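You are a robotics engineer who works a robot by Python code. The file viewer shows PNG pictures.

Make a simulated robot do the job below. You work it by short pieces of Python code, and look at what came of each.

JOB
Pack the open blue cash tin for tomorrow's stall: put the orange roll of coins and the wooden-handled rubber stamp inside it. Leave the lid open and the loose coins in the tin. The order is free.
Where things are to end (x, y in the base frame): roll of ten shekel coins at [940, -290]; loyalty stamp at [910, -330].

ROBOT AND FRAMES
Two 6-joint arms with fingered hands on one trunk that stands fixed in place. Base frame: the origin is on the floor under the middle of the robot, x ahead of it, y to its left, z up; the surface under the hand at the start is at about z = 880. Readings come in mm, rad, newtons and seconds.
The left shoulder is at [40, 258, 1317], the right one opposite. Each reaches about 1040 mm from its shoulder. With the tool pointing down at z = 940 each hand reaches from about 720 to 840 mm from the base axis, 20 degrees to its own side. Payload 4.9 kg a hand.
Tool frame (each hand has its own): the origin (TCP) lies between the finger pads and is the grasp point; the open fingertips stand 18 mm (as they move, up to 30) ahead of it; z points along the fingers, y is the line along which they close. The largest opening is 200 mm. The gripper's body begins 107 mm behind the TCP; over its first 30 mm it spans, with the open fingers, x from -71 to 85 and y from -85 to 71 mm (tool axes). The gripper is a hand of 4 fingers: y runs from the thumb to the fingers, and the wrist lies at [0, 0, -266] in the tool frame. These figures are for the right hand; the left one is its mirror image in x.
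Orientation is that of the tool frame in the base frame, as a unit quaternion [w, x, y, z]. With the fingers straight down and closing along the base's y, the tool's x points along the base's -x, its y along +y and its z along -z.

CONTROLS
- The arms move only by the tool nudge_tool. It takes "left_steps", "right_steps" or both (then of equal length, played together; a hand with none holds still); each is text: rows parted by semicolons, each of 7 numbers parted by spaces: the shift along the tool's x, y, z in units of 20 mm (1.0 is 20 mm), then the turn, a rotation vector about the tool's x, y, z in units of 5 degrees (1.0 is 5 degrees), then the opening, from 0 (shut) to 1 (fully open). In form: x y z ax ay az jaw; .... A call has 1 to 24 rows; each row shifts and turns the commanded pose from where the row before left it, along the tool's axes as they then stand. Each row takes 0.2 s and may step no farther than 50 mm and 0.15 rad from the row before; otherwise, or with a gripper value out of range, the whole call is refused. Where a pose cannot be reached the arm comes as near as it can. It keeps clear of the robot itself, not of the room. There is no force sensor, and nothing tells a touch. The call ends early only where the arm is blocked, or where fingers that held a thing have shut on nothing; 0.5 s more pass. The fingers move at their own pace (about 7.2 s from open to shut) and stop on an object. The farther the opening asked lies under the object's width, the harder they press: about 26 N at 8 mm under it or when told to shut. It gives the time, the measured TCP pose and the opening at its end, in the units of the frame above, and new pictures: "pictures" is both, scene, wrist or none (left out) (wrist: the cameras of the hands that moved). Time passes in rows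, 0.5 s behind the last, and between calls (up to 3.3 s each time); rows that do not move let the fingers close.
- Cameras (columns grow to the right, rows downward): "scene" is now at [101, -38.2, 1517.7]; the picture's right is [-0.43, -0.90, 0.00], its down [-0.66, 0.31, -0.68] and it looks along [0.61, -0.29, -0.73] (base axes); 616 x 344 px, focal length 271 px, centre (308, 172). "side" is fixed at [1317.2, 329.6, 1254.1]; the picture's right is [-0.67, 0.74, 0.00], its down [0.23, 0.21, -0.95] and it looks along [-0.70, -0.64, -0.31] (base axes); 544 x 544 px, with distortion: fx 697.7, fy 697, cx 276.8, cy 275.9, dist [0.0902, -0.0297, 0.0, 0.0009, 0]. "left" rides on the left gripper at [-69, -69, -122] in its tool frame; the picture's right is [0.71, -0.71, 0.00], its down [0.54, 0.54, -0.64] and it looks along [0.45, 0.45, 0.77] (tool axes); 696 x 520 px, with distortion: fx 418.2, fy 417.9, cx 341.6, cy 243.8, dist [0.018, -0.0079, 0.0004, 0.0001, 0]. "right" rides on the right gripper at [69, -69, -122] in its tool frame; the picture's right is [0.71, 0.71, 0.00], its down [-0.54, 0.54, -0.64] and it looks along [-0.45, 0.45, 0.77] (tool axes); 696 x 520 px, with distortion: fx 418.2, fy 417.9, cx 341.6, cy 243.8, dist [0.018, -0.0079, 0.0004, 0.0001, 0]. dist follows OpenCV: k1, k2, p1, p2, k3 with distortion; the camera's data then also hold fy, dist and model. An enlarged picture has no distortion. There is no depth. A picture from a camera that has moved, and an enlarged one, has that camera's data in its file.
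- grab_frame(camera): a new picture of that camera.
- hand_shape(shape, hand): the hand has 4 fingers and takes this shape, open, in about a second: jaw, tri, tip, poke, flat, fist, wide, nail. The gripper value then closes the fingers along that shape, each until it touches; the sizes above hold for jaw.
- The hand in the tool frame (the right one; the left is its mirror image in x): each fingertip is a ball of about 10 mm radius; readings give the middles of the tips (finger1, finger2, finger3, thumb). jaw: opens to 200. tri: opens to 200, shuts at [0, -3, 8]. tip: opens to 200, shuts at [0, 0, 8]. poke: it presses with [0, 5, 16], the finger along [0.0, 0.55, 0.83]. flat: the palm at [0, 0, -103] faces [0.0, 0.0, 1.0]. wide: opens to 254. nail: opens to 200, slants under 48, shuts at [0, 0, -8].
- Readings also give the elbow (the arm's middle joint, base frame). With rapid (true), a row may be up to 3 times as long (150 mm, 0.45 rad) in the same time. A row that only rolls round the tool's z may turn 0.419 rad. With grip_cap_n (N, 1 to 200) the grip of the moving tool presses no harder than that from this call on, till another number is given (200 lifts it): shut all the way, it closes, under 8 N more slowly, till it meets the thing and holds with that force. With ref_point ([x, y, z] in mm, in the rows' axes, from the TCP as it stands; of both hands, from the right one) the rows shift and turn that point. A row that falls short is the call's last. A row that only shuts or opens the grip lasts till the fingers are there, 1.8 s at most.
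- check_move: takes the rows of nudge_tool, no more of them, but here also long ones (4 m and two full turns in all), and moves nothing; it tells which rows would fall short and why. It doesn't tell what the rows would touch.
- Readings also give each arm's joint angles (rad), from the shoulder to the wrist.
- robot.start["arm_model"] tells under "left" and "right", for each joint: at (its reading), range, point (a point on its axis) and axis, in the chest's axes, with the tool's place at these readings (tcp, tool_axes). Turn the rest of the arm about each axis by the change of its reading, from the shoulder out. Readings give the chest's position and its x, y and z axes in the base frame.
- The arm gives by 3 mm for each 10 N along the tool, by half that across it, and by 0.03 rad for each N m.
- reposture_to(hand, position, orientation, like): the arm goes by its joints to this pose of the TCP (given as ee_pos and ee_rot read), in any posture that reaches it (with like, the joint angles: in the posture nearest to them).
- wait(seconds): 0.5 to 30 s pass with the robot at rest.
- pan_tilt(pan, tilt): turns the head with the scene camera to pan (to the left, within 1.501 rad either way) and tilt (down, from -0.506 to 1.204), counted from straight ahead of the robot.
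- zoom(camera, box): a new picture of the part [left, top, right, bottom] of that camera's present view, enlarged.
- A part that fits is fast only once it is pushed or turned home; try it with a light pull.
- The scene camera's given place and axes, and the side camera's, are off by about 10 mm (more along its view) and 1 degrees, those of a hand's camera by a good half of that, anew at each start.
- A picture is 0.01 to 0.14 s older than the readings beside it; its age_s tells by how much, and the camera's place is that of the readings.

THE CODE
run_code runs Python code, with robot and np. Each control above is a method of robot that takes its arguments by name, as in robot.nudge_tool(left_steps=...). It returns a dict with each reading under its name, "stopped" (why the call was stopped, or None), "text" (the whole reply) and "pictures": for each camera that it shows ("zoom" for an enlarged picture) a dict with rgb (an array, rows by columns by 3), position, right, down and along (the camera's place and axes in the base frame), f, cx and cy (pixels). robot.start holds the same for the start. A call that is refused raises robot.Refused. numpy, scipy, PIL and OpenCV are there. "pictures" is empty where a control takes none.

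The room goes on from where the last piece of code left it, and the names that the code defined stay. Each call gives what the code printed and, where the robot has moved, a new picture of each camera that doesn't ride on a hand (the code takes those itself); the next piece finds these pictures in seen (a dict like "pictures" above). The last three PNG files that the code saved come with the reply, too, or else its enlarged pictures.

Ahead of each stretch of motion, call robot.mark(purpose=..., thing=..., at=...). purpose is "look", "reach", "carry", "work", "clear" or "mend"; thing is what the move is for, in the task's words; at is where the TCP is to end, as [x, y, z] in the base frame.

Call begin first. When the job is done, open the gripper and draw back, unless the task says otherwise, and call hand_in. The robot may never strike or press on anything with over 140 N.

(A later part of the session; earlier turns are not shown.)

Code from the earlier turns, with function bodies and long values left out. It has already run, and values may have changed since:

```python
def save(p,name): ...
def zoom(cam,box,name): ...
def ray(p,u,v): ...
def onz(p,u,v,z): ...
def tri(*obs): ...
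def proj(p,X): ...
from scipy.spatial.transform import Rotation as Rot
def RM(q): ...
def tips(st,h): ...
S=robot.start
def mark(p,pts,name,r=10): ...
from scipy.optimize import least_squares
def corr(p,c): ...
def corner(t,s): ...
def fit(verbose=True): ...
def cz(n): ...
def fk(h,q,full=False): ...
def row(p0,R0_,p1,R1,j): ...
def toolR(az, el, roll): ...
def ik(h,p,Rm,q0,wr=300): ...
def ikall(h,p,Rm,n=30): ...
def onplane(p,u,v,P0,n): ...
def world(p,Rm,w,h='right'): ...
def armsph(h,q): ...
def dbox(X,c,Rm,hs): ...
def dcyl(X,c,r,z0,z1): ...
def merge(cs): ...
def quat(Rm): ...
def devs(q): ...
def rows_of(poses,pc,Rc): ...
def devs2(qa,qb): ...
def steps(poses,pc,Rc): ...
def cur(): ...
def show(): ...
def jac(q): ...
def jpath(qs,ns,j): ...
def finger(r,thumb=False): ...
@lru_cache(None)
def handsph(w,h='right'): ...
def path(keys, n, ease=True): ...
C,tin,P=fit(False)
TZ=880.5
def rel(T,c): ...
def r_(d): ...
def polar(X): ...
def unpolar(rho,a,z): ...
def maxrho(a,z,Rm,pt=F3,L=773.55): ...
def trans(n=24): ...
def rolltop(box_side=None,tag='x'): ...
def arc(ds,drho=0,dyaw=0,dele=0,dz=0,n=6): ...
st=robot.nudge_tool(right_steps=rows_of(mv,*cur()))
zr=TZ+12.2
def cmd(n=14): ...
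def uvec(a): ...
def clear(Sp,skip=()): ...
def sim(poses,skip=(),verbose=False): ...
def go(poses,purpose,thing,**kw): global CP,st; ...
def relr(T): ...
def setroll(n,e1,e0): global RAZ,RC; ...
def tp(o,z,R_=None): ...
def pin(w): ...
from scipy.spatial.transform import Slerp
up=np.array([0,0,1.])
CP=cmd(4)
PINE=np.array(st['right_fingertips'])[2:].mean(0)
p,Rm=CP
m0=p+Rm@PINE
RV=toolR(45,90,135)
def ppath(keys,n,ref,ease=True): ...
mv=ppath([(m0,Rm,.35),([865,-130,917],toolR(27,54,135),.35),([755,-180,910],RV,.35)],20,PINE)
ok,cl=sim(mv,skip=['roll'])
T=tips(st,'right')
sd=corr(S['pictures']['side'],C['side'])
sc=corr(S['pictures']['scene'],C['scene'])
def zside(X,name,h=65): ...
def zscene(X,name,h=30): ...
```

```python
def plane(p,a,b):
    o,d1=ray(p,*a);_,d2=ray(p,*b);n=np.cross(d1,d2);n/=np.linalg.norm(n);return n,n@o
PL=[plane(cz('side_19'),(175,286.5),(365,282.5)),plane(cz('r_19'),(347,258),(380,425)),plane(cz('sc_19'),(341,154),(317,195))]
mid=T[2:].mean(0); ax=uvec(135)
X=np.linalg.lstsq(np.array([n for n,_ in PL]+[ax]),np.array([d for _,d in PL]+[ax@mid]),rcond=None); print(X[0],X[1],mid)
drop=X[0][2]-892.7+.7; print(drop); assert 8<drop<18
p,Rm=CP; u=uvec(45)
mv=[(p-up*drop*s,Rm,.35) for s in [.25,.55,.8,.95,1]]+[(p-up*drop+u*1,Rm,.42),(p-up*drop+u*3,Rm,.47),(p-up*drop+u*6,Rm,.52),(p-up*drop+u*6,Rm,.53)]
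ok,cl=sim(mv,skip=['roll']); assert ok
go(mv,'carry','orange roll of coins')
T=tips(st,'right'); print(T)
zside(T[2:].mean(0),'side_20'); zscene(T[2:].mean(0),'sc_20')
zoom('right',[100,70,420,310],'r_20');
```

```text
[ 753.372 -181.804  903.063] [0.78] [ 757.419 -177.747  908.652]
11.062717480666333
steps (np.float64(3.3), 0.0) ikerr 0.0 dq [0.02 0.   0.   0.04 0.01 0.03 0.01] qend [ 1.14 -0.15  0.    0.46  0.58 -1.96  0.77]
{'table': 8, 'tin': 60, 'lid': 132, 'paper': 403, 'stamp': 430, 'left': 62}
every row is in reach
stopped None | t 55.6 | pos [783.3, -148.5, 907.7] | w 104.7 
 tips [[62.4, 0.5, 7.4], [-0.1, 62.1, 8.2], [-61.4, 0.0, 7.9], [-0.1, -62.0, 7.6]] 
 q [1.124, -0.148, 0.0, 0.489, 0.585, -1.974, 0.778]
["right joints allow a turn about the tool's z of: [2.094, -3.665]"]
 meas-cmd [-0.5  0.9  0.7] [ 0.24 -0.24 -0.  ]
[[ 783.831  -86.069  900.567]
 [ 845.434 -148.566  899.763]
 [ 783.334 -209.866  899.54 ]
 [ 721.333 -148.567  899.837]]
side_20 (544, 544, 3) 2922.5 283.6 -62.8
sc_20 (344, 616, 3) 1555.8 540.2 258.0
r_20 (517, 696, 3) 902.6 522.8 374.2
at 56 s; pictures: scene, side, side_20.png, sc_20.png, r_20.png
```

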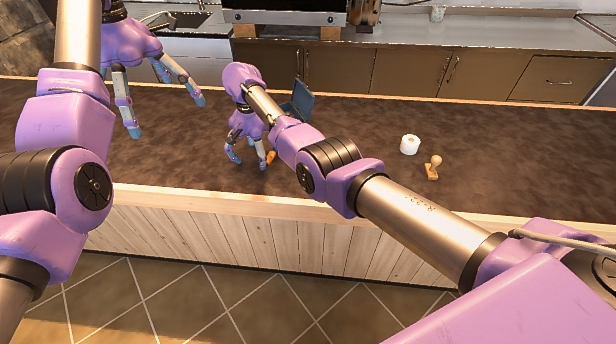

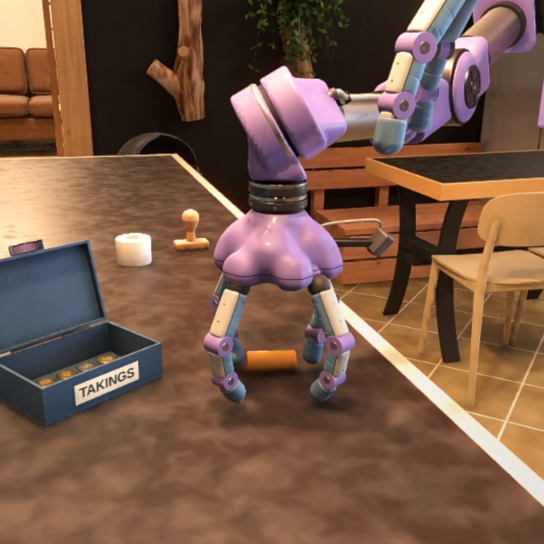

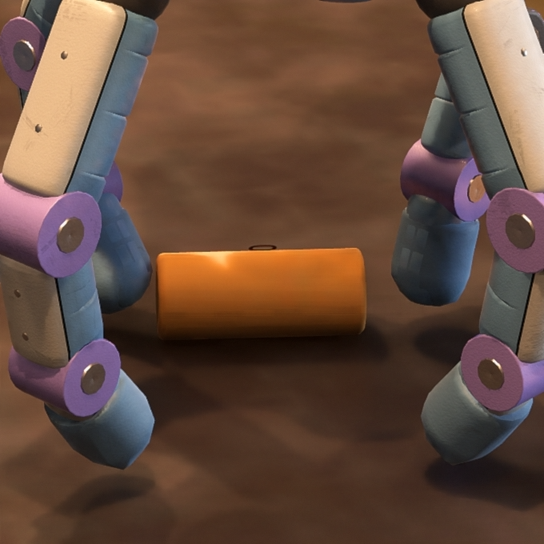

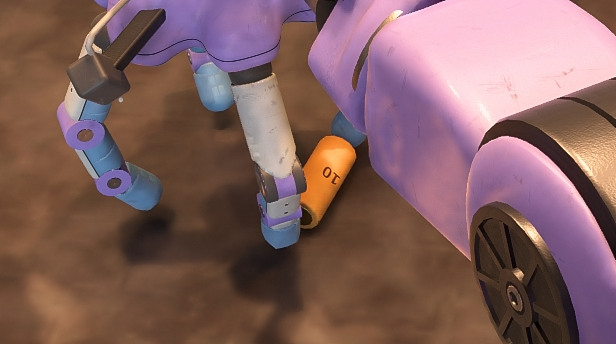

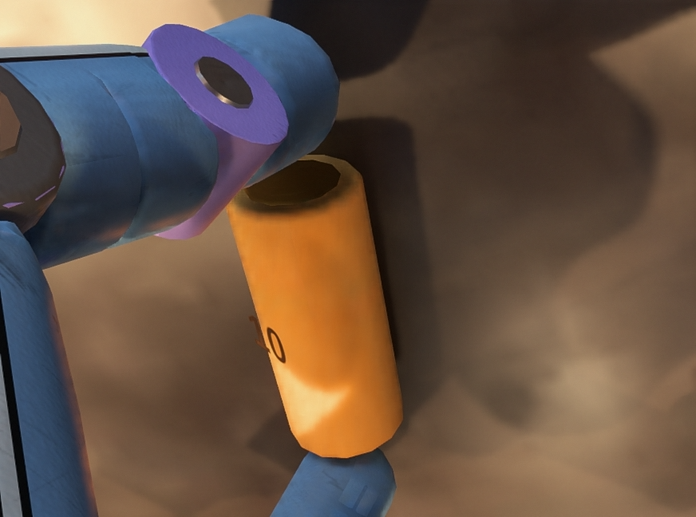

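```python
Sd=cz('side_20');Hd=cz('r_20');Sc=cz('sc_20')
a=onz(Sd,365,291,zr);b=onz(Sd,157,295.5,zr);c=onz(Hd,294,183,zr);d=onz(Hd,346,423,zr); print(a,b,c,d,onz(Sc,325,184,zr))
RAZ=np.mean([np.degrees(np.arctan2(*(x-y)[[1,0]])) for x,y in [(a,b),(c,d)]])-90; RC=(a+b+c+d)/4; print(RAZ,RC)
ax=uvec(RAZ+90); RW=toolR(RAZ+90,90,135); pW=RC+ax*18+up*.6-RW@pin(40)
p,Rm=CP; sl=Slerp([0,1],Rot.from_matrix([Rm,RW]))
mv=[(p+up*5,Rm,.53),(p+up*14,Rm,.53)]
for s in np.linspace(0,1,16)[1:]:
    e=.45*s+.55*(3*s*s-2*s**3); q=p+(pW-p)*e; q[2]=np.interp(s,[0,.13,.7,1],[p[2]+17,p[2]+25,p[2]+24,pW[2]+20]); mv.append((q,sl(e).as_matrix(),.53-.235*min(1,1.15*s)))
ok,cl=sim(mv); print([clear(world(p,R_,200*j))['roll'] for p,R_,j in mv])
```

```text
[ 731.962 -162.995  892.7  ] [ 774.59 -203.09  892.7 ] [ 731.642 -161.915  892.7  ] [ 772.832 -200.846  892.7  ] [ 749.577 -185.325  892.7  ]
46.68392762470546 [ 752.756 -182.211  892.7  ]
steps (np.float64(9.0), 0.136) ikerr 0.0 dq [0.02 0.   0.   0.05 0.02 0.05 0.12] qend [ 0.85 -0.17  0.    1.03  0.79 -2.4  -0.6 ]
{'table': 13, 'tin': 58, 'lid': 133, 'paper': 384, 'roll': 4.2, 'stamp': 411, 'left': 49}
every row is in reach
[4.2, 6.2, 10.4, 12.3, 11.5, 12.1, 13.4, 13.7, 14.3, 15.6, 17.0, 18.0, 17.7, 16.4, 14.5, 13.3, 12.0]
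at 56 s; pictures: scene, side
```

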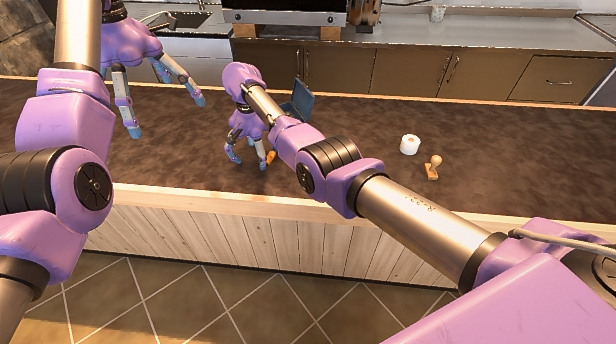

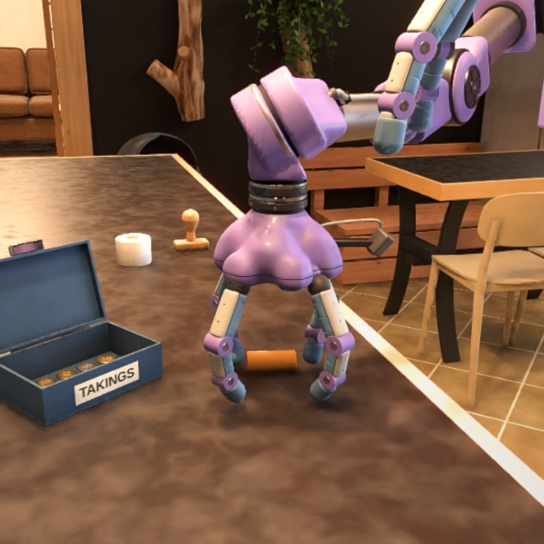

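```python
mv+=[(pW+up*z,RW,.295) for z in (14,8,3.5,1,0.3)]
ok,cl=sim(mv); assert ok
go(mv,'reach','orange roll of coins')
T=tips(st,'right'); print(relr(T))
zside(T[2:].mean(0),'side_21'); zscene(T[2:].mean(0),'sc_21')
zoom('right',[100,70,420,310],'r_21'); mark(cz('r_21'),[RC+ax*28.6,RC-ax*28.6],'r_21.png',r=12.3)
```

```text
steps (np.float64(9.0), 0.136) ikerr 0.0 dq [0.02 0.   0.   0.05 0.02 0.05 0.12] qend [ 0.83 -0.17  0.    1.    0.74 -2.33 -0.65]
{'table': 3, 'tin': 58, 'lid': 133, 'paper': 378, 'roll': 4.2, 'stamp': 407, 'left': 49}
every row is in reach
stopped None | t 60.3 | pos [724.0, -154.2, 900.9] | w 59.7 
 tips [[39.2, 0.5, 8.9], [-0.5, 38.8, 8.1], [-39.2, 0.3, 7.5], [0.4, -38.9, 8.4]] 
 q [0.833, -0.168, 0.0, 1.002, 0.745, -2.328, -0.644]
["right joints allow a turn about the tool's z of: [3.665, -2.269]"]
 meas-cmd [-0.2  1.1 -0.9] [ 0.23  0.12 -0.08]
[[-26.7  68.3 892.1]
 [ 28.5  67.2 893. ]
 [ 28.6  12.6 893.3]
 [-27.2  13.  892.3]]
side_21 (544, 544, 3) 2922.5 246.0 -79.4
sc_21 (344, 616, 3) 1547.8 541.9 234.7
r_21 (517, 696, 3) 902.6 522.8 374.2
at 60 s; pictures: scene, side, side_21.png, sc_21.png, r_21.png
```

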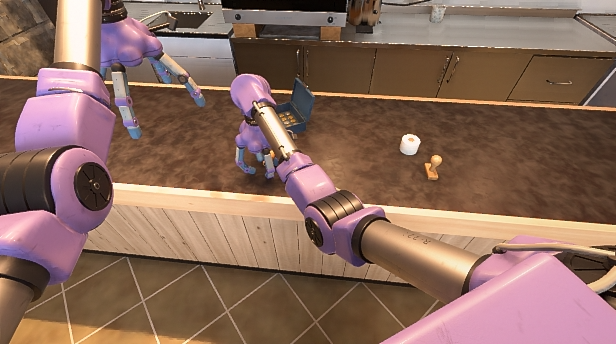

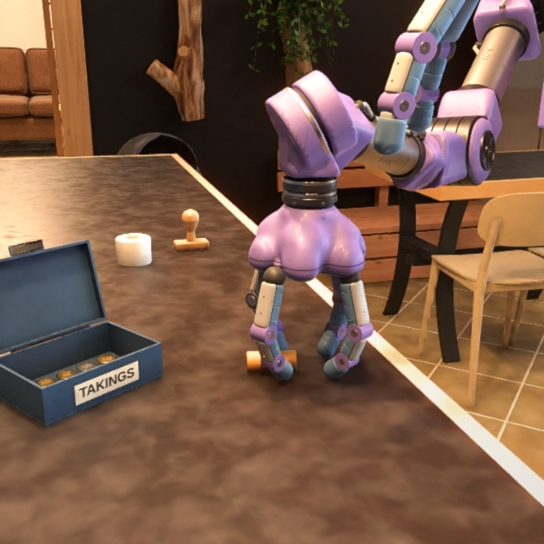

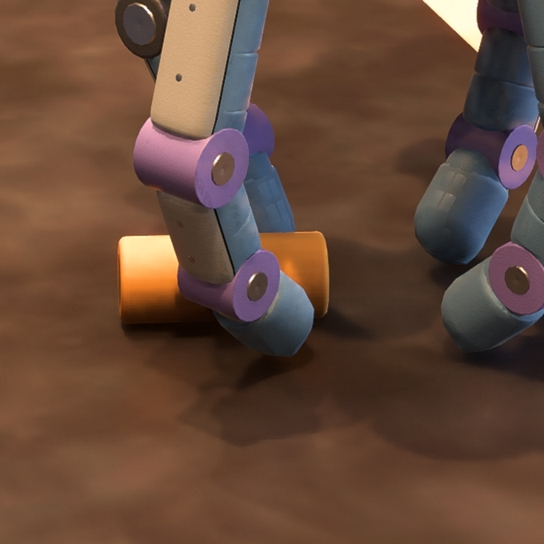

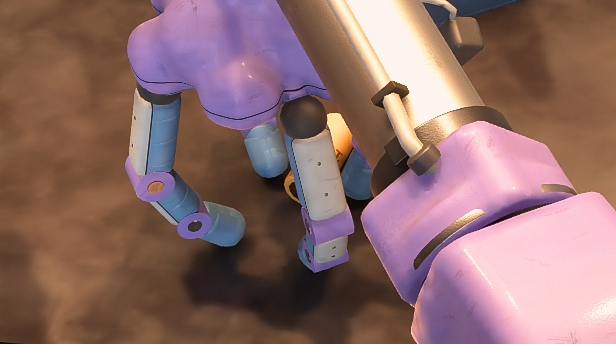

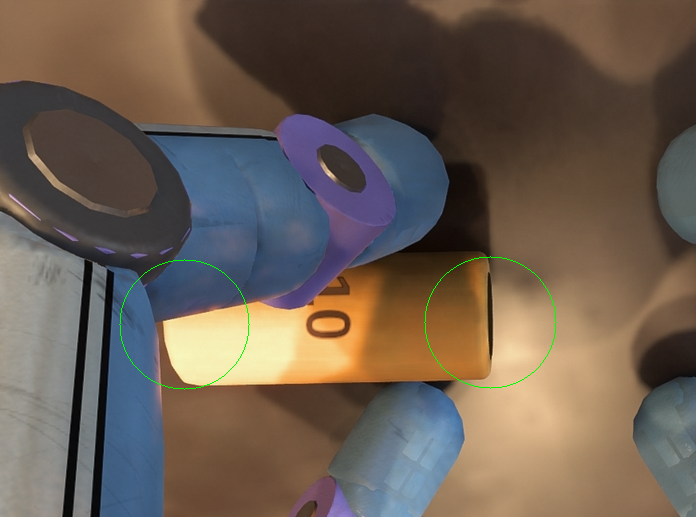

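```python
p,Rm=CP
mv=[(p-ax*1+up*.3,Rm,.26),(p-ax*2+up*.6,Rm,.23),(p-ax*2+up*.6,Rm,.125)]
go(mv,'reach','orange roll of coins',grip_cap_n=6)
T=tips(st,'right'); print(relr(T))
zside(T[2:].mean(0),'side_22')
zoom('right',[100,70,420,310],'r_22');
```

```text
stopped None | t 61.9 | pos [725.8, -156.6, 903.0] | w 35.0 
 tips [[18.9, 0.1, 3.2], [-0.1, 17.8, 3.5], [-25.8, 3.1, 6.4], [-0.4, -26.1, 7.4]] 
 q [0.836, -0.164, 0.0, 0.997, 0.747, -2.327, -0.646]
["right joints allow a turn about the tool's z of: [3.665, -2.269]"]
 meas-cmd [0.1 0.1 0.6] [ 0.11  0.   -0.08]
[[-13.1  50.6 899.8]
 [ 12.8  49.7 899.5]
 [ 20.6  21.1 896.6]
 [-18.   18.5 895.5]]
side_22 (544, 544, 3) 2922.5 220.9 -70.9
r_22 (517, 696, 3) 902.6 522.8 374.2
at 62 s; pictures: scene, side, side_22.png, r_22.png
```

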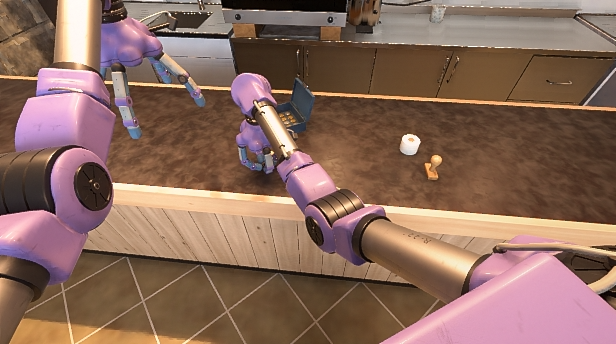

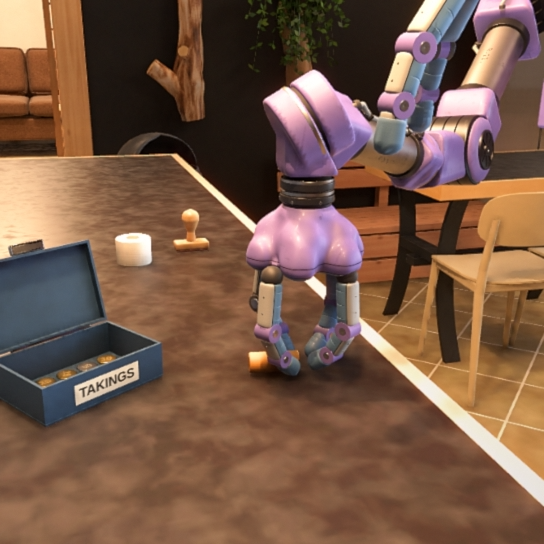

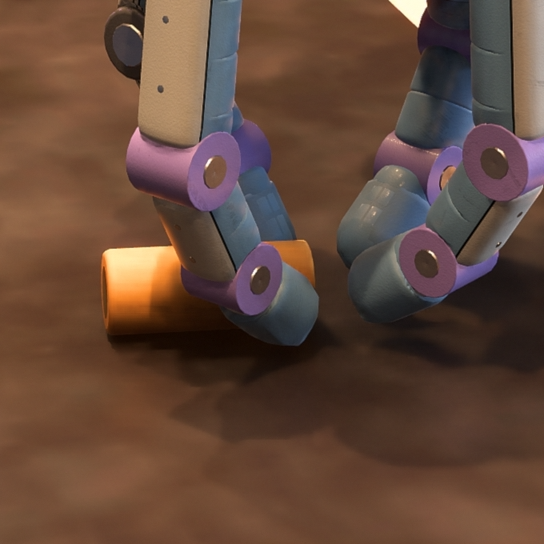

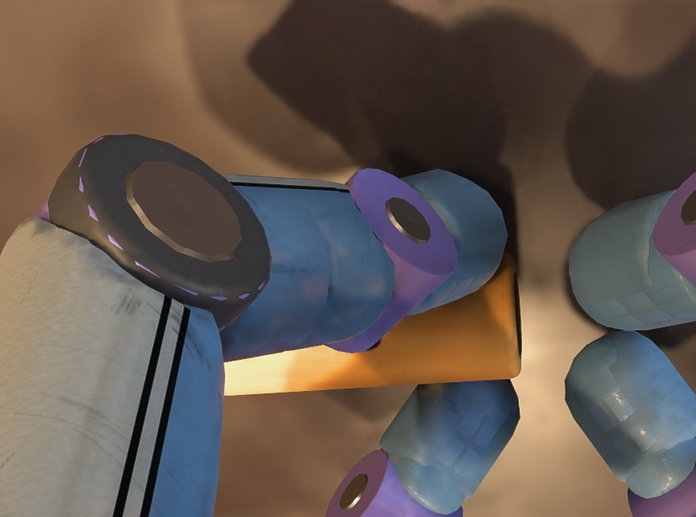

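```python
p,Rm=CP; mv=[]
for th in [3,8,15,22,29,35,40,43]:
    a=np.radians(14.9+th); mv.append((p+ax*(47.6*np.cos(a)-46)+up*(47.6*np.sin(a)-12.2),Rm,.125))
ok,cl=sim(mv,skip=['roll']); assert ok
go(mv,'carry','orange roll of coins')
T=tips(st,'right'); print(relr(T))
zside(T[2:].mean(0),'side_23')
zoom('right',[100,70,420,310],'r_23');
```

```text
steps (np.float64(5.8), 0.0) ikerr 0.0 dq [0.01 0.   0.   0.01 0.01 0.01 0.01] qend [ 0.91 -0.14  0.    0.95  0.79 -2.36 -0.63]
{'table': 6, 'tin': 100, 'lid': 160, 'paper': 375, 'stamp': 406, 'left': 53}
every row is in reach
stopped stopped in row 8 (right hand): the held thing left the tool; the commanded pose is now the measured one | t 64.0 | pos [739.6, -171.2, 930.8] | w 26.2 
 tips [[20.0, 0.3, 6.6], [0.0, 20.3, 7.5], [-19.9, -0.2, 6.0], [0.4, -20.6, 6.5]] 
 q [0.909, -0.14, 0.0, 0.944, 0.796, -2.36, -0.63]
["right joints allow a turn about the tool's z of: [3.491, -2.269]", 'stopped in row 8 (right hand): the held thing left the tool; the commanded pose is now the measured one']
 meas-cmd [-1.1 -0.3  0.3] [ 0.11  0.   -0.08]
[[-14.9  31.5 924.2]
 [ 13.4  31.5 923.3]
 [ 12.9   2.9 924.8]
 [-15.9   2.9 924.3]]
side_23 (544, 544, 3) 2922.5 283.6 24.8
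r_23 (517, 696, 3) 902.6 522.8 374.2
at 64 s; pictures: scene, side, side_23.png, r_23.png
```

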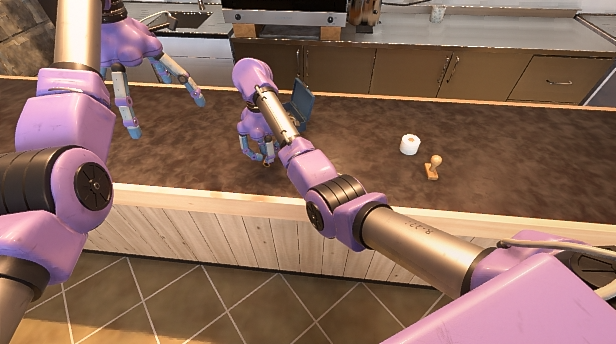

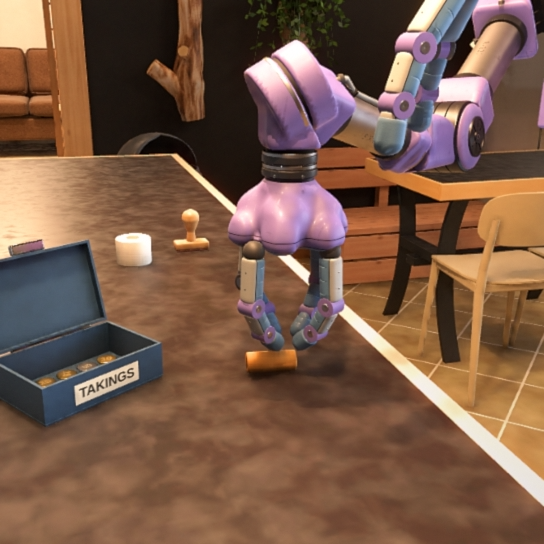

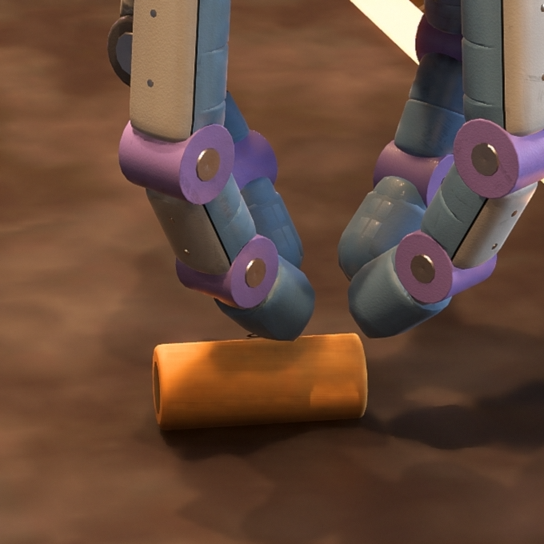

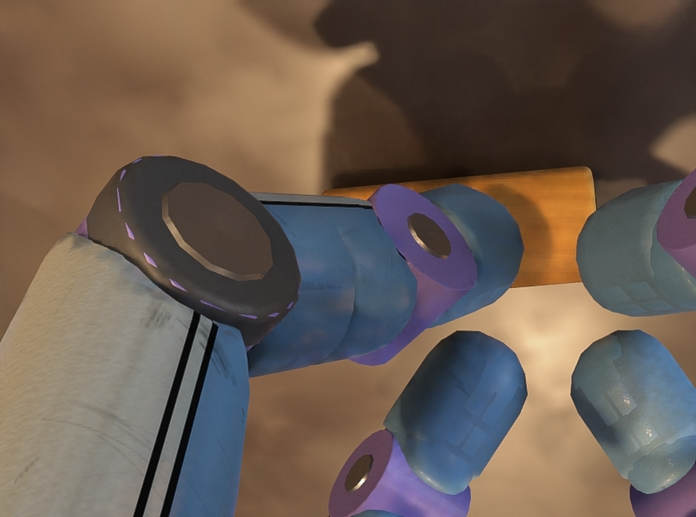

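```python
CP=cmd(4)
Sd=cz('side_23');Hd=cz('r_23')
a=onz(Sd,364,375,zr);b=onz(Sd,157,388,zr);c=onz(Hd,596,224,zr); print(a,b,c)
e1=onz(Hd,350,186,zr);e2=onz(Hd,585,166,zr); print(np.degrees(np.arctan2(*(e2-e1)[[1,0]])),np.degrees(np.arctan2(*(a-b)[[1,0]])))
RAZ=np.mean([np.degrees(np.arctan2(*(x-y)[[1,0]])) for x,y in [(a,b),(e2,e1)]])-90; ax=uvec(RAZ+90); RC=((a+b)/2+(c-28.6*ax))/2; print(RAZ,RC)
RW=toolR(RAZ+90,90,135); pW=RC+ax*16-up*2.4-RW@pin(40)
p,Rm=CP; sl=Slerp([0,1],Rot.from_matrix([Rm,RW])); mv=[]
for e,z,j in [(.1,31,.17),(.3,30.5,.21),(.55,29.5,.25),(.8,28,.28),(.95,25,.295),(1,20,.295),(1,14,.295),(1,8,.295),(1,3.5,.295),(1,1.2,.295),(1,.3,.295)]:
    q=p+(pW-p)*e; q[2]=pW[2]+z; mv.append((q,sl(e).as_matrix(),j))
ok,cl=sim(mv); assert ok and cl['roll']>3
go(mv,'mend','orange roll of coins')
T=tips(st,'right'); print(relr(T))
zside(T[2:].mean(0),'side_24',50)
zoom('right',[100,70,420,310],'r_24');
```

```text
cmd-meas [ 1.5  1.3 -0.1] [ 0.04  0.   -0.08] rms 0.19
[ 730.349 -164.758  892.7  ] [ 776.864 -200.845  892.7  ] [ 732.117 -163.31   892.7  ]
141.48528524421587 142.19468282889358
51.83998403655471 [ 754.106 -181.891  892.7  ]
steps (np.float64(6.0), 0.023) ikerr 0.0 dq [0.01 0.01 0.   0.02 0.02 0.02 0.02] qend [ 0.83 -0.16  0.    1.    0.74 -2.32 -0.75]
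{'table': 0, 'tin': 100, 'lid': 159, 'paper': 369, 'roll': 5.1, 'stamp': 401, 'left': 53}
every row is in reach
stopped None | t 66.5 | pos [723.9, -159.5, 898.8] | w 58.9 
 tips [[39.9, -0.3, 8.3], [0.7, 39.1, 7.9], [-39.0, 0.8, 7.8], [-0.2, -39.3, 7.7]] 
 q [0.829, -0.162, 0.0, 1.004, 0.738, -2.323, -0.742]
["right joints allow a turn about the tool's z of: [3.665, -2.269]"]
 meas-cmd [-0.9 -0.6 -0. ] [-0.23 -0.01 -0.19]
[[-29.4  65.7 890.5]
 [ 26.2  65.6 890.7]
 [ 27.   10.5 891. ]
 [-28.8   9.7 891.3]]
side_24 (544, 544, 3) 3798.1 254.5 -190.6
r_24 (517, 696, 3) 902.6 522.8 374.2
at 67 s; pictures: scene, side, side_24.png, r_24.png
```

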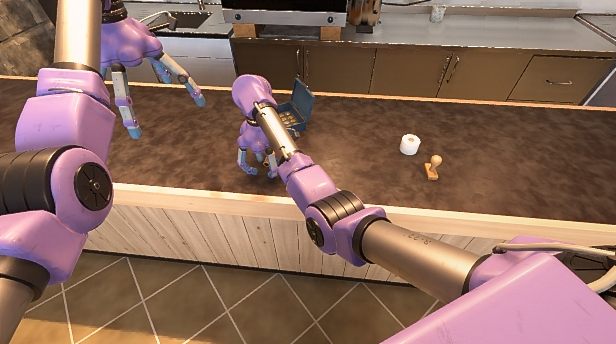

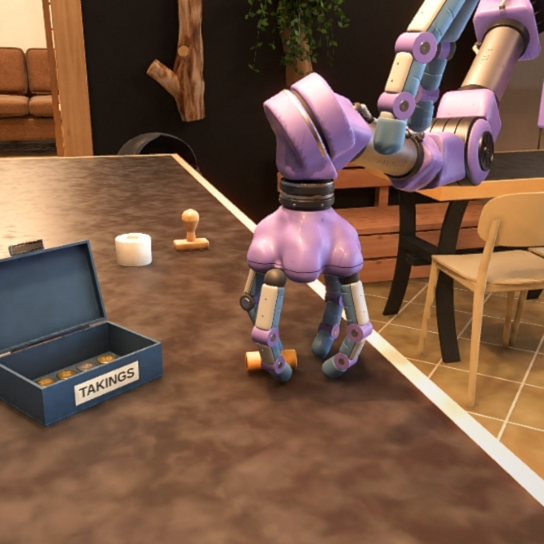

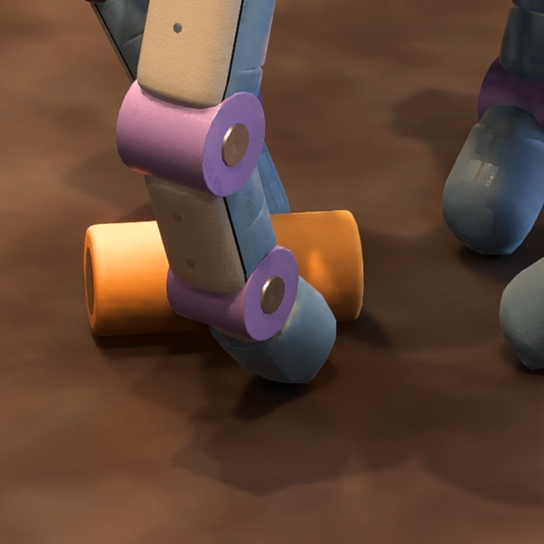

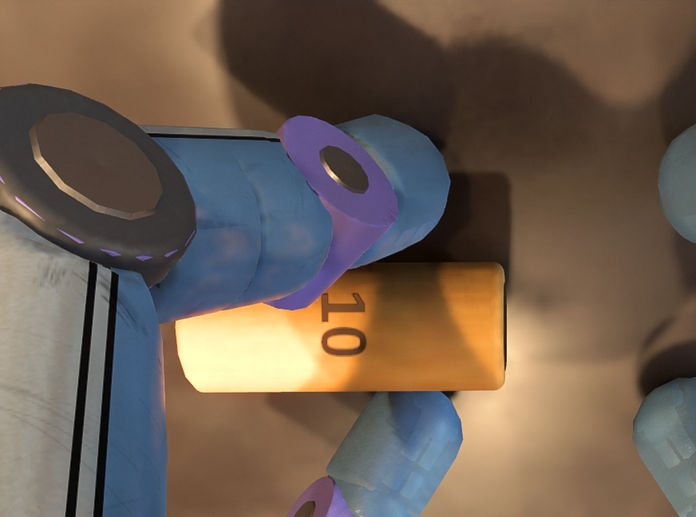

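```python
p,Rm=CP; J=.11
go([(p,Rm,J)],'mend','orange roll of coins',grip_cap_n=14)
T=tips(st,'right'); print(relr(T), np.linalg.norm(T[2]-T[3]))
zoom('right',[100,70,420,310],'r_25')
if np.linalg.norm(T[2]-T[3])>36:
    go([(p+up*z-ax*d,Rm,J) for z,d in [(1.5,.4),(4,1.1),(6.5,2),(8,2.6)]],'carry','orange roll of coins')
    T=tips(st,'right'); print(relr(T), np.linalg.norm(T[2]-T[3]))
zside(T[2:].mean(0),'side_26',50)
zoom('right',[100,70,420,310],'r_26');
```

```text
stopped None | t 67.9 | pos [723.8, -159.3, 899.2] | w 34.4 
 tips [[12.2, -1.9, -1.9], [-1.0, 11.8, -0.2], [-23.8, 5.4, 6.2], [-0.7, -22.7, 5.7]] 
 q [0.831, -0.164, 0.0, 0.998, 0.735, -2.32, -0.744]
["right joints allow a turn about the tool's z of: [3.665, -2.269]"]
 meas-cmd [-1.  -0.4  0.4] [-0.23 -0.01 -0.19]
[[-10.9  45.1 901.1]
 [  8.1  45.4 899.4]
 [ 19.6  24.7 893. ]
 [-16.6  21.3 893.6]] 36.3795272096821
r_25 (517, 696, 3) 902.6 522.8 374.2
stopped None | t 69.2 | pos [726.2, -159.0, 907.2] | w 34.3 
 tips [[12.2, -1.9, -1.9], [-1.0, 11.8, -0.2], [-24.1, 4.6, 5.6], [-0.7, -22.7, 5.7]] 
 q [0.845, -0.162, 0.0, 0.997, 0.754, -2.342, -0.73]
["right joints allow a turn about the tool's z of: [3.665, -2.269]"]
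 meas-cmd [-0.7  1.5  0.4] [-0.12  0.11 -0.19]
[[ -9.2  43.4 909.1]
 [  9.8  43.7 907.4]
 [ 21.   22.2 901.5]
 [-14.9  19.6 901.5]] 35.95636244115914
side_26 (544, 544, 3) 3798.1 205.6 -152.5
r_26 (517, 696, 3) 902.6 522.8 374.2
at 69 s; pictures: scene, side, r_25.png, side_26.png, r_26.png
```

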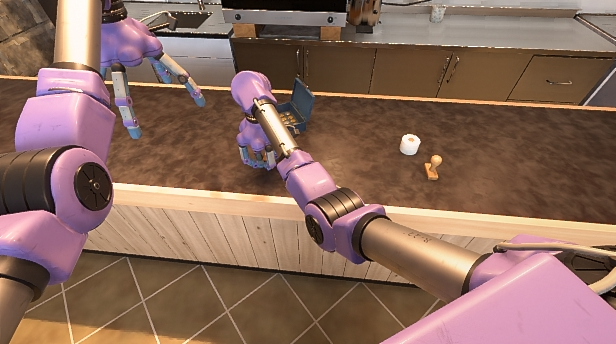

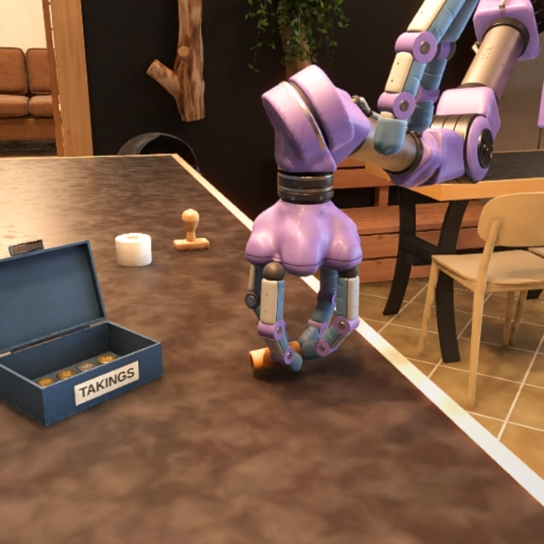

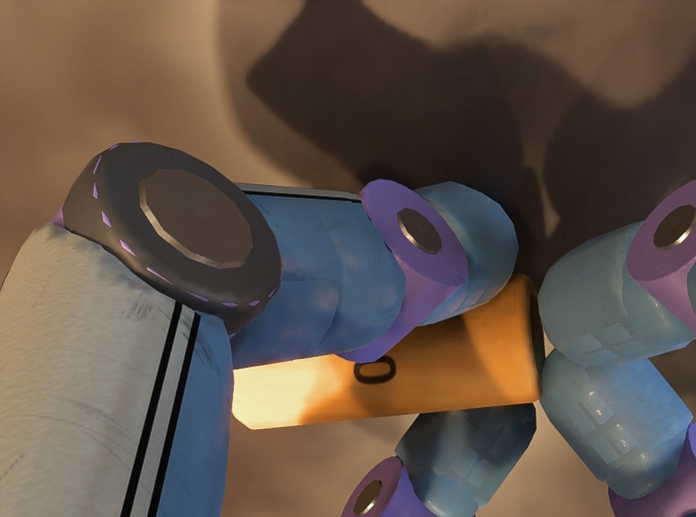

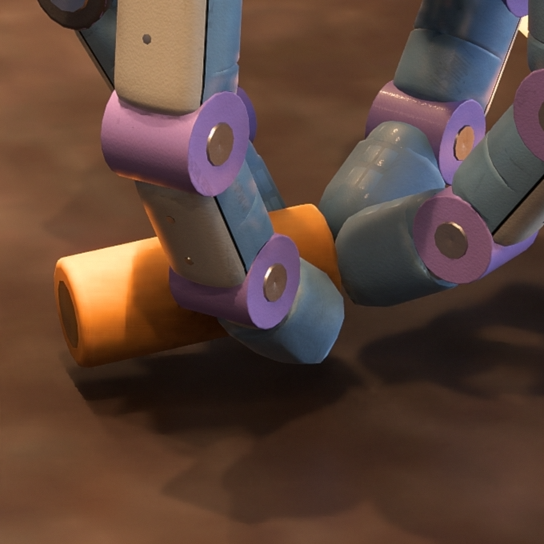

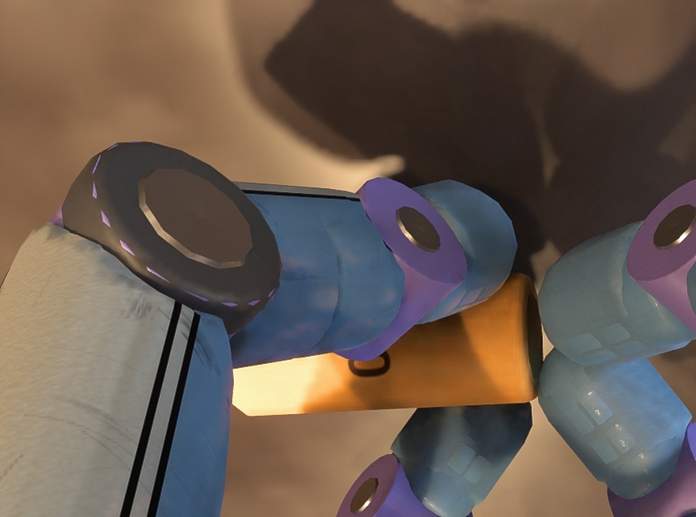

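```python
def fitroll(edges,pts,x0,r=12.2,L=57.2):
    # x: centre, azimuth, elevation of the axis (toward the top)
    def axis(x): a,e=np.radians(x[3:5]); return np.array([np.cos(e)*np.cos(a),np.cos(e)*np.sin(a),np.sin(e)])
    def f(x):
        A=axis(x);o_=[]
        for n,uv in edges:
            o,d=ray(cz(n),*uv); c=np.cross(d,A); o_.append(abs((x[:3]-o)@c)/np.linalg.norm(c)-r)
        for n,s,uv,w in pts:
            q=cz(n);X=x[:3]+s*L/2*A; o_+=list(w*(proj(q,X)-uv)*((X-q['position'])@q['along'])/q['f'])
        return o_
    s=least_squares(f,x0); A=axis(s.x); c=s.x[:3]; print('fit',s.x.round(1),'res',np.round(s.fun,1))
    T=tips(st,'right'); lat=cur()[1]@np.array([1,-1,0])/2**.5; lat=lat-A*(lat@A); lat/=np.linalg.norm(lat); n=np.cross(A,lat)
    print('tips (along from centre, lateral, toward hand)',np.c_[(T-c)@A,(T-c)@lat,(T-c)@n].round(1))
    print('lowest',round(c[2]-L/2*abs(A[2])-r*np.sqrt(1-A[2]**2),1),'gamma',round(np.degrees(np.arccos(-A@cur()[1][:,2])),1))
    return c,A
c,A=fitroll([('r_26',(255,415)),('r_26',(400,409)),('r_26',(520,405)),('r_26',(518,274)),('side_26',(70,256)),('side_26',(155,238)),('side_26',(300,205)),('side_26',(95,365)),('side_26',(215,340))],
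 [('r_26',1,(533,337),1),('side_26',-1,(68,314),1)],[*(RC+[0,0,5]),145,10])
```

```text
fit [ 753.8 -175.8  901.1  149.4    5.8] res [ 0.2 -0.  -0.  -0.3 -0.3 -0.3  0.2 -0.5 -0.2 -0.8  0.3  0.8 -0.2]
tips (along from centre, lateral, toward hand) [[ 41.5   8.5   4. ]
 [ 39.1 -10.4   2.2]
 [ 15.9 -18.6  -1.3]
 [ 18.   17.3  -1.2]]
lowest 886.0 gamma 84.2
at 69 s; pictures: none, as the robot has not moved
```

```python
zside(T[2:].mean(0),'side_27',50)
zoom('right',[100,70,420,310],'r_27'); zscene(T[2:].mean(0),'sc_27');
```

```text
side_27 (544, 544, 3) 3798.1 205.6 -152.5
r_27 (517, 696, 3) 902.6 522.8 374.2
sc_27 (344, 616, 3) 1555.8 551.7 240.8
at 69 s; pictures: side_27.png, r_27.png, sc_27.png
```

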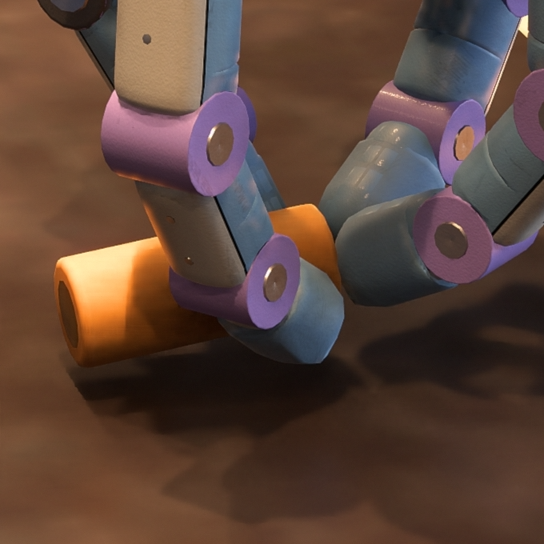

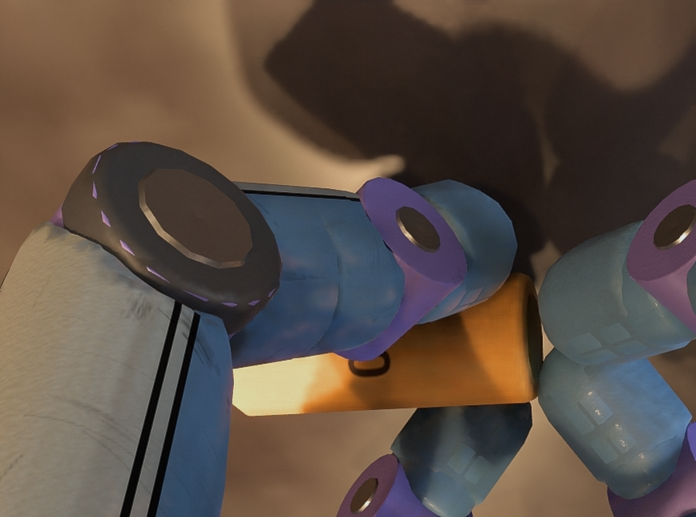

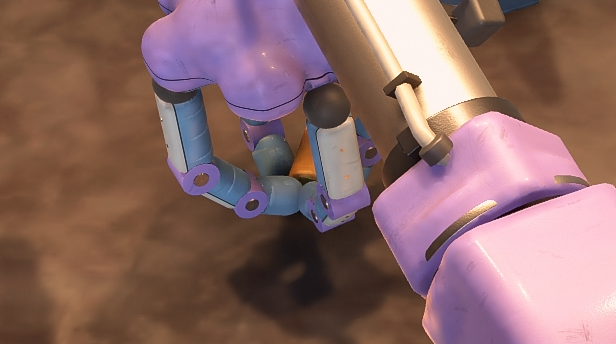

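```python
pm,Rmm=cur(); cT=Rmm.T@(c-pm); AT=Rmm.T@A; PIN2=np.array(st['right_fingertips'])[2:].mean(0); print(cT,AT,PIN2)
for el in [10,13,15]:
  for ro in [127,130,135,140,143]:
    R_=toolR(0,el,ro); a=R_@AT; low=(R_@cT)[2]-28.6*a[2]-12.2*np.sqrt(1-a[2]**2); p_=np.array([900,-150,TZ-low])
    print(el,ro,np.degrees(np.arcsin(a[:2])).round(1),clear(world(p_,R_,27))['table'],clear(world(p_,R_,52))['table'])
```

```text
[-25.506 -19.85    6.128] [ 0.792  0.603 -0.101] [-12.4   -9.05   5.65]
10 127 [ 3.8 15.6] 3 -4
10 130 [ 3.9 12.7] 6 -1
10 135 [4.1 7.7] 9 3
10 140 [4.2 2.7] 8 0
10 143 [ 4.2 -0.3] 6 -2
13 127 [ 6.7 15.6] 6 -1
13 130 [ 6.9 12.7] 9 2
13 135 [7.1 7.7] 12 6
13 140 [7.2 2.7] 12 4
13 143 [ 7.2 -0.3] 10 1
15 127 [ 8.6 15.6] 8 2
15 130 [ 8.8 12.7] 11 4
15 135 [9.  7.7] 14 9
15 140 [9.2 2.7] 14 6
15 143 [ 9.2 -0.3] 12 4
at 69 s; pictures: none, as the robot has not moved
```

```python
RC=None
p,Rm=CP; m0=p+Rm@PIN2; m1=np.array([895,-150,936.]); az0=RAZ+90
def rollsph(p,R_): return np.array([[*(p+R_@(cT+AT*s)),14] for s in np.linspace(-20,20,5)])
mv=[]
for s in np.linspace(0,1,25)[1:]:
    e=.65*s+.35*(3*s*s-2*s**3); R_=toolR(az0*(1-e)**1.15,90-78.5*e**1.3,135+5*e); m=m0+(m1-m0)*e**1.5; m[2]=m0[2]+(m1[2]-m0[2])*(1-(1-e)**2.5)+8*np.sin(np.pi*e)
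    mv.append((m-R_@PIN2,R_,J))
ok,cl=sim(mv,skip=['roll'],verbose=True); print([clear(rollsph(p_,R_))['table'] for p_,R_,_ in mv])
```

```text
[ 728.4 -159.4  910.2] [ 0.86 -0.15  0.    0.98  0.78 -2.35 -0.64] 0.0 {'table': 11, 'tin': 111, 'lid': 173, 'paper': 376, 'stamp': 406, 'left': 57}
[ 730.9 -158.1  913.9] [ 0.88 -0.15  0.    0.94  0.81 -2.35 -0.54] 0.0 {'table': 14, 'tin': 106, 'lid': 175, 'paper': 382, 'stamp': 411, 'left': 61}
[ 734.4 -156.9  918. ] [ 0.91 -0.14  0.    0.9   0.85 -2.35 -0.43] 0.0 {'table': 18, 'tin': 101, 'lid': 178, 'paper': 389, 'stamp': 408, 'left': 68}
[ 738.7 -155.7  922.1] [ 0.94 -0.12  0.    0.86  0.89 -2.34 -0.33] 0.0 {'table': 22, 'tin': 95, 'lid': 176, 'paper': 396, 'stamp': 405, 'left': 77}
[ 743.9 -154.5  926.3] [ 0.97 -0.1   0.    0.82  0.94 -2.32 -0.22] 0.0 {'table': 25, 'tin': 89, 'lid': 171, 'paper': 401, 'stamp': 400, 'left': 88}
[ 749.9 -153.5  930.5] [ 0.99 -0.08  0.    0.79  0.98 -2.29 -0.12] 0.0 {'table': 29, 'tin': 82, 'lid': 165, 'paper': 403, 'stamp': 394, 'left': 101}
[ 756.6 -152.7  934.6] [ 1.   -0.06  0.    0.77  1.02 -2.26 -0.03] 0.0 {'table': 32, 'tin': 77, 'lid': 159, 'paper': 403, 'stamp': 386, 'left': 115}
[ 764.  -152.1  938.5] [ 1.   -0.04  0.    0.77  1.06 -2.21  0.07] 0.0 {'table': 35, 'tin': 71, 'lid': 150, 'paper': 393, 'stamp': 377, 'left': 125}
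[ 772.  -151.8  942.1] [ 0.99 -0.02  0.    0.8   1.1  -2.16  0.16] 0.0 {'table': 38, 'tin': 67, 'lid': 140, 'paper': 382, 'stamp': 365, 'left': 130}
[ 780.3 -151.7  945.4] [ 0.96 -0.    0.    0.85  1.13 -2.1   0.25] 0.0 {'table': 41, 'tin': 63, 'lid': 133, 'paper': 371, 'stamp': 353, 'left': 132}
[ 789.  -151.7  948.3] [ 0.91  0.02  0.    0.91  1.15 -2.03  0.33] 0.0 {'table': 43, 'tin': 60, 'lid': 127, 'paper': 359, 'stamp': 340, 'left': 135}
[ 797.8 -151.9  950.7] [ 0.86  0.03  0.    0.99  1.15 -1.94  0.4 ] 0.0 {'table': 44, 'tin': 57, 'lid': 124, 'paper': 348, 'stamp': 329, 'left': 138}
[ 806.8 -152.2  952.7] [ 0.8   0.04  0.    1.06  1.13 -1.83  0.46] 0.0 {'table': 44, 'tin': 55, 'lid': 124, 'paper': 341, 'stamp': 320, 'left': 138}
[ 815.7 -152.6  954.2] [ 0.74  0.05  0.    1.14  1.09 -1.7   0.51] 0.0 {'table': 43, 'tin': 54, 'lid': 126, 'paper': 335, 'stamp': 315, 'left': 133}
[ 824.6 -152.8  955.3] [ 0.68  0.04  0.    1.21  1.02 -1.57  0.56] 0.0 {'table': 42, 'tin': 53, 'lid': 130, 'paper': 334, 'stamp': 315, 'left': 128}
[ 833.3 -153.   956. ] [ 0.63  0.03  0.    1.27  0.94 -1.43  0.6 ] 0.0 {'table': 41, 'tin': 52, 'lid': 132, 'paper': 337, 'stamp': 318, 'left': 124}
[ 841.8 -153.   956.2] [ 0.58  0.    0.    1.32  0.83 -1.28  0.63] 0.0 {'table': 39, 'tin': 52, 'lid': 136, 'paper': 342, 'stamp': 326, 'left': 121}
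[ 850.1 -152.9  956.2] [ 0.53 -0.03  0.    1.34  0.72 -1.13  0.67] 0.0 {'table': 37, 'tin': 52, 'lid': 142, 'paper': 347, 'stamp': 337, 'left': 121}
[ 858.2 -152.5  955.9] [ 0.5  -0.06  0.    1.35  0.58 -0.98  0.7 ] 0.0 {'table': 35, 'tin': 52, 'lid': 145, 'paper': 355, 'stamp': 350, 'left': 122}
[ 865.9 -152.   955.3] [ 0.47 -0.1   0.    1.34  0.44 -0.83  0.75] 0.0 {'table': 33, 'tin': 54, 'lid': 149, 'paper': 365, 'stamp': 365, 'left': 126}
[ 873.3 -151.3  954.6] [ 0.46 -0.13  0.    1.32  0.28 -0.69  0.8 ] 0.0 {'table': 31, 'tin': 55, 'lid': 152, 'paper': 377, 'stamp': 380, 'left': 132}
[ 880.2 -150.6  953.8] [ 0.45 -0.16  0.    1.28  0.11 -0.55  0.89] 0.0 {'table': 29, 'tin': 57, 'lid': 156, 'paper': 390, 'stamp': 393, 'left': 139}
[ 886.7 -149.8  953. ] [ 0.46 -0.18  0.    1.23 -0.11 -0.43  1.03] 0.0 {'table': 25, 'tin': 60, 'lid': 159, 'paper': 401, 'stamp': 405, 'left': 147}
[ 892.5 -149.   952.1] [ 0.47 -0.2   0.    1.18 -0.35 -0.34  1.22] 0.0 {'table': 21, 'tin': 62, 'lid': 162, 'paper': 410, 'stamp': 413, 'left': 149}
steps (np.float64(9.2), 0.148) ikerr 0.0 dq [0.06 0.04 0.   0.08 0.25 0.15 0.19] qend [ 0.47 -0.2   0.    1.18 -0.35 -0.34  1.22]
{'table': 11, 'tin': 52, 'lid': 124, 'paper': 334, 'stamp': 315, 'left': 57}
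every row is in reach
[7, 9, 12, 14, 16, 18, 20, 21, 22, 22, 22, 22, 21, 20, 19, 17, 15, 13, 12, 10, 9, 7, 6, 5]
at 69 s; pictures: scene, side
```

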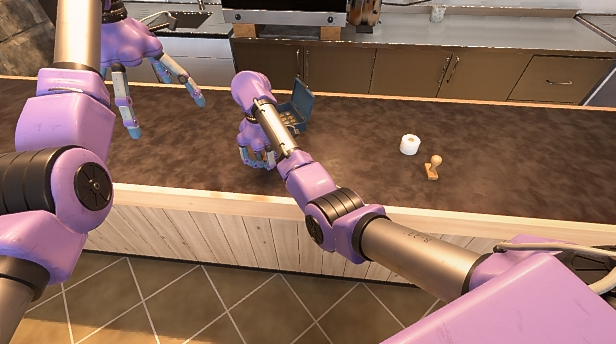

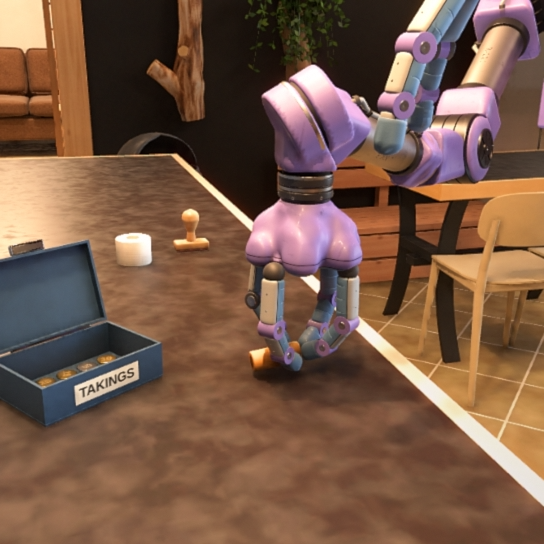

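```python
m1=np.array([895,-150,937.]); mv=[]
for s in np.linspace(0,1,25)[1:]:
    e=.62*s+.38*(3*s*s-2*s**3); R_=toolR(5+(az0-5)*(1-e)**1.15,90-78.5*e**1.3,135+5*e); m=m0+(m1-m0)*e**1.5; m[2]=m0[2]+(m1[2]-m0[2])*(1-(1-e)**2.5)+5*np.sin(np.pi*e)
    mv.append((m-R_@PIN2,R_,J))
ok,cl=sim(mv,skip=['roll']); assert ok
go(mv,'carry','orange roll of coins')
T=tips(st,'right'); pm,Rmm=cur(); c=pm+Rmm@cT; A=Rmm@AT; print(c,A)
zside(c,'side_28',60); mark(cz('side_28'),[c+28.6*A,c-28.6*A],'side_28.png',1)
zoom('right',[100,70,420,310],'r_28');
```

```text
steps (np.float64(9.3), 0.145) ikerr 0.0 dq [0.06 0.03 0.   0.08 0.15 0.15 0.1 ] qend [ 0.47 -0.16  0.    1.19  0.04 -0.34  0.86]
{'table': 11, 'tin': 47, 'lid': 120, 'paper': 328, 'stamp': 309, 'left': 57}
every row is in reach
stopped None | t 74.6 | pos [892.1, -150.4, 954.0] | w 34.6 
 tips [[10.6, -1.0, -1.3], [-1.0, 11.8, -0.2], [-26.2, 2.6, 6.5], [-0.2, -24.3, 6.7]] 
 q [0.463, -0.155, 0.0, 1.194, 0.054, -0.333, 0.845]
["right joints allow a turn about the tool's z of: [2.094, -3.84]"]
 meas-cmd [-0.3 -1.2  0.9] [ 0.07 -0.23  0.07]
[ 891.903 -151.584  921.126] [0.09  0.055 0.994]
side_28 (544, 544, 3) 3173.6 620.1 -231.5
r_28 (517, 696, 3) 902.6 522.8 374.2
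at 75 s; pictures: scene, side, side_28.png, r_28.png
```

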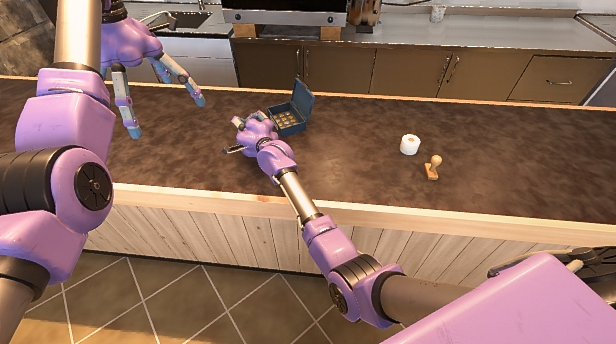

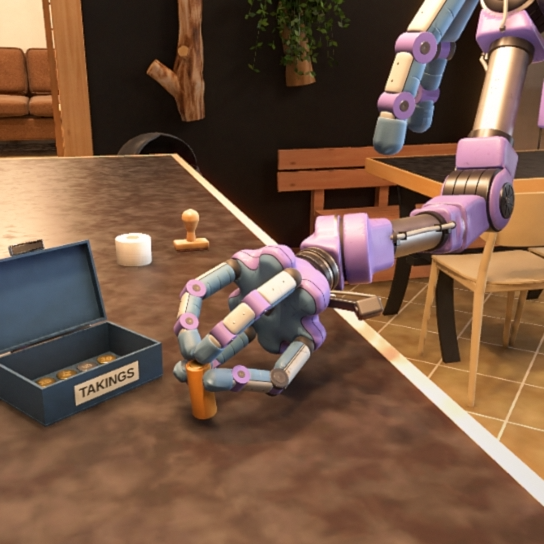

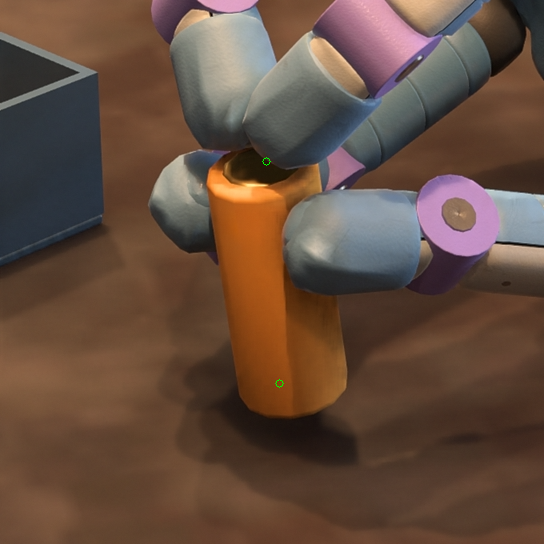

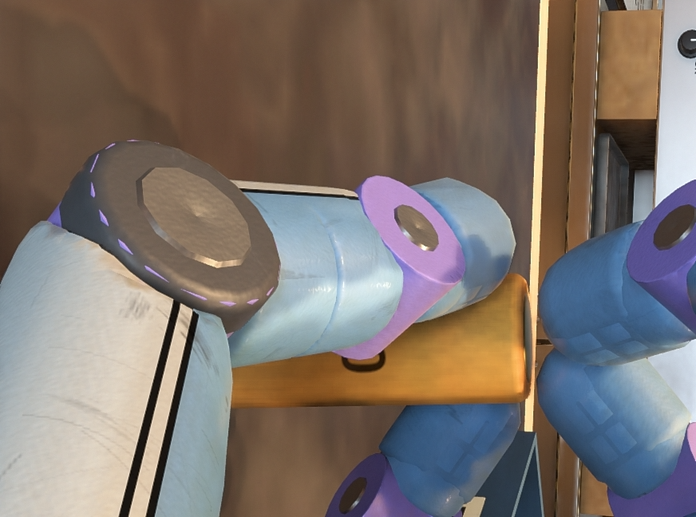

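```python
c,A=fitroll([('r_28',(240,408)),('r_28',(380,405)),('r_28',(515,402)),('r_28',(514,273)),('side_28',(208,185)),('side_28',(224,300)),('side_28',(238,390)),('side_28',(347,375)),('side_28',(338,305)),('side_28',(322,180))],
 [('r_28',1,(528,337),1),('side_28',1,(263,167),1)],[*c,30,82])
print(np.degrees(np.arcsin(A[:2])))
pm,Rmm=cur(); cT=Rmm.T@(c-pm); AT=Rmm.T@A; PIN2=np.array(st['right_fingertips'])[2:].mean(0)
```

```text
fit [ 890.7 -151.1  918.8   -0.9   82.7] res [ 0.1 -0.2 -0.4 -0.4 -0.1  0.1 -0.1 -0.  -0.  -0.   0.5  0.1  0.1  0.5]
tips (along from centre, lateral, toward hand) [[ 42.5   8.6   3.8]
 [ 42.   -8.6   2.6]
 [ 16.5 -18.1  -2.3]
 [ 18.6  19.3  -2.5]]
lowest 888.9 gamma 85.9
[ 7.254 -0.114]
at 75 s; pictures: none, as the robot has not moved
```

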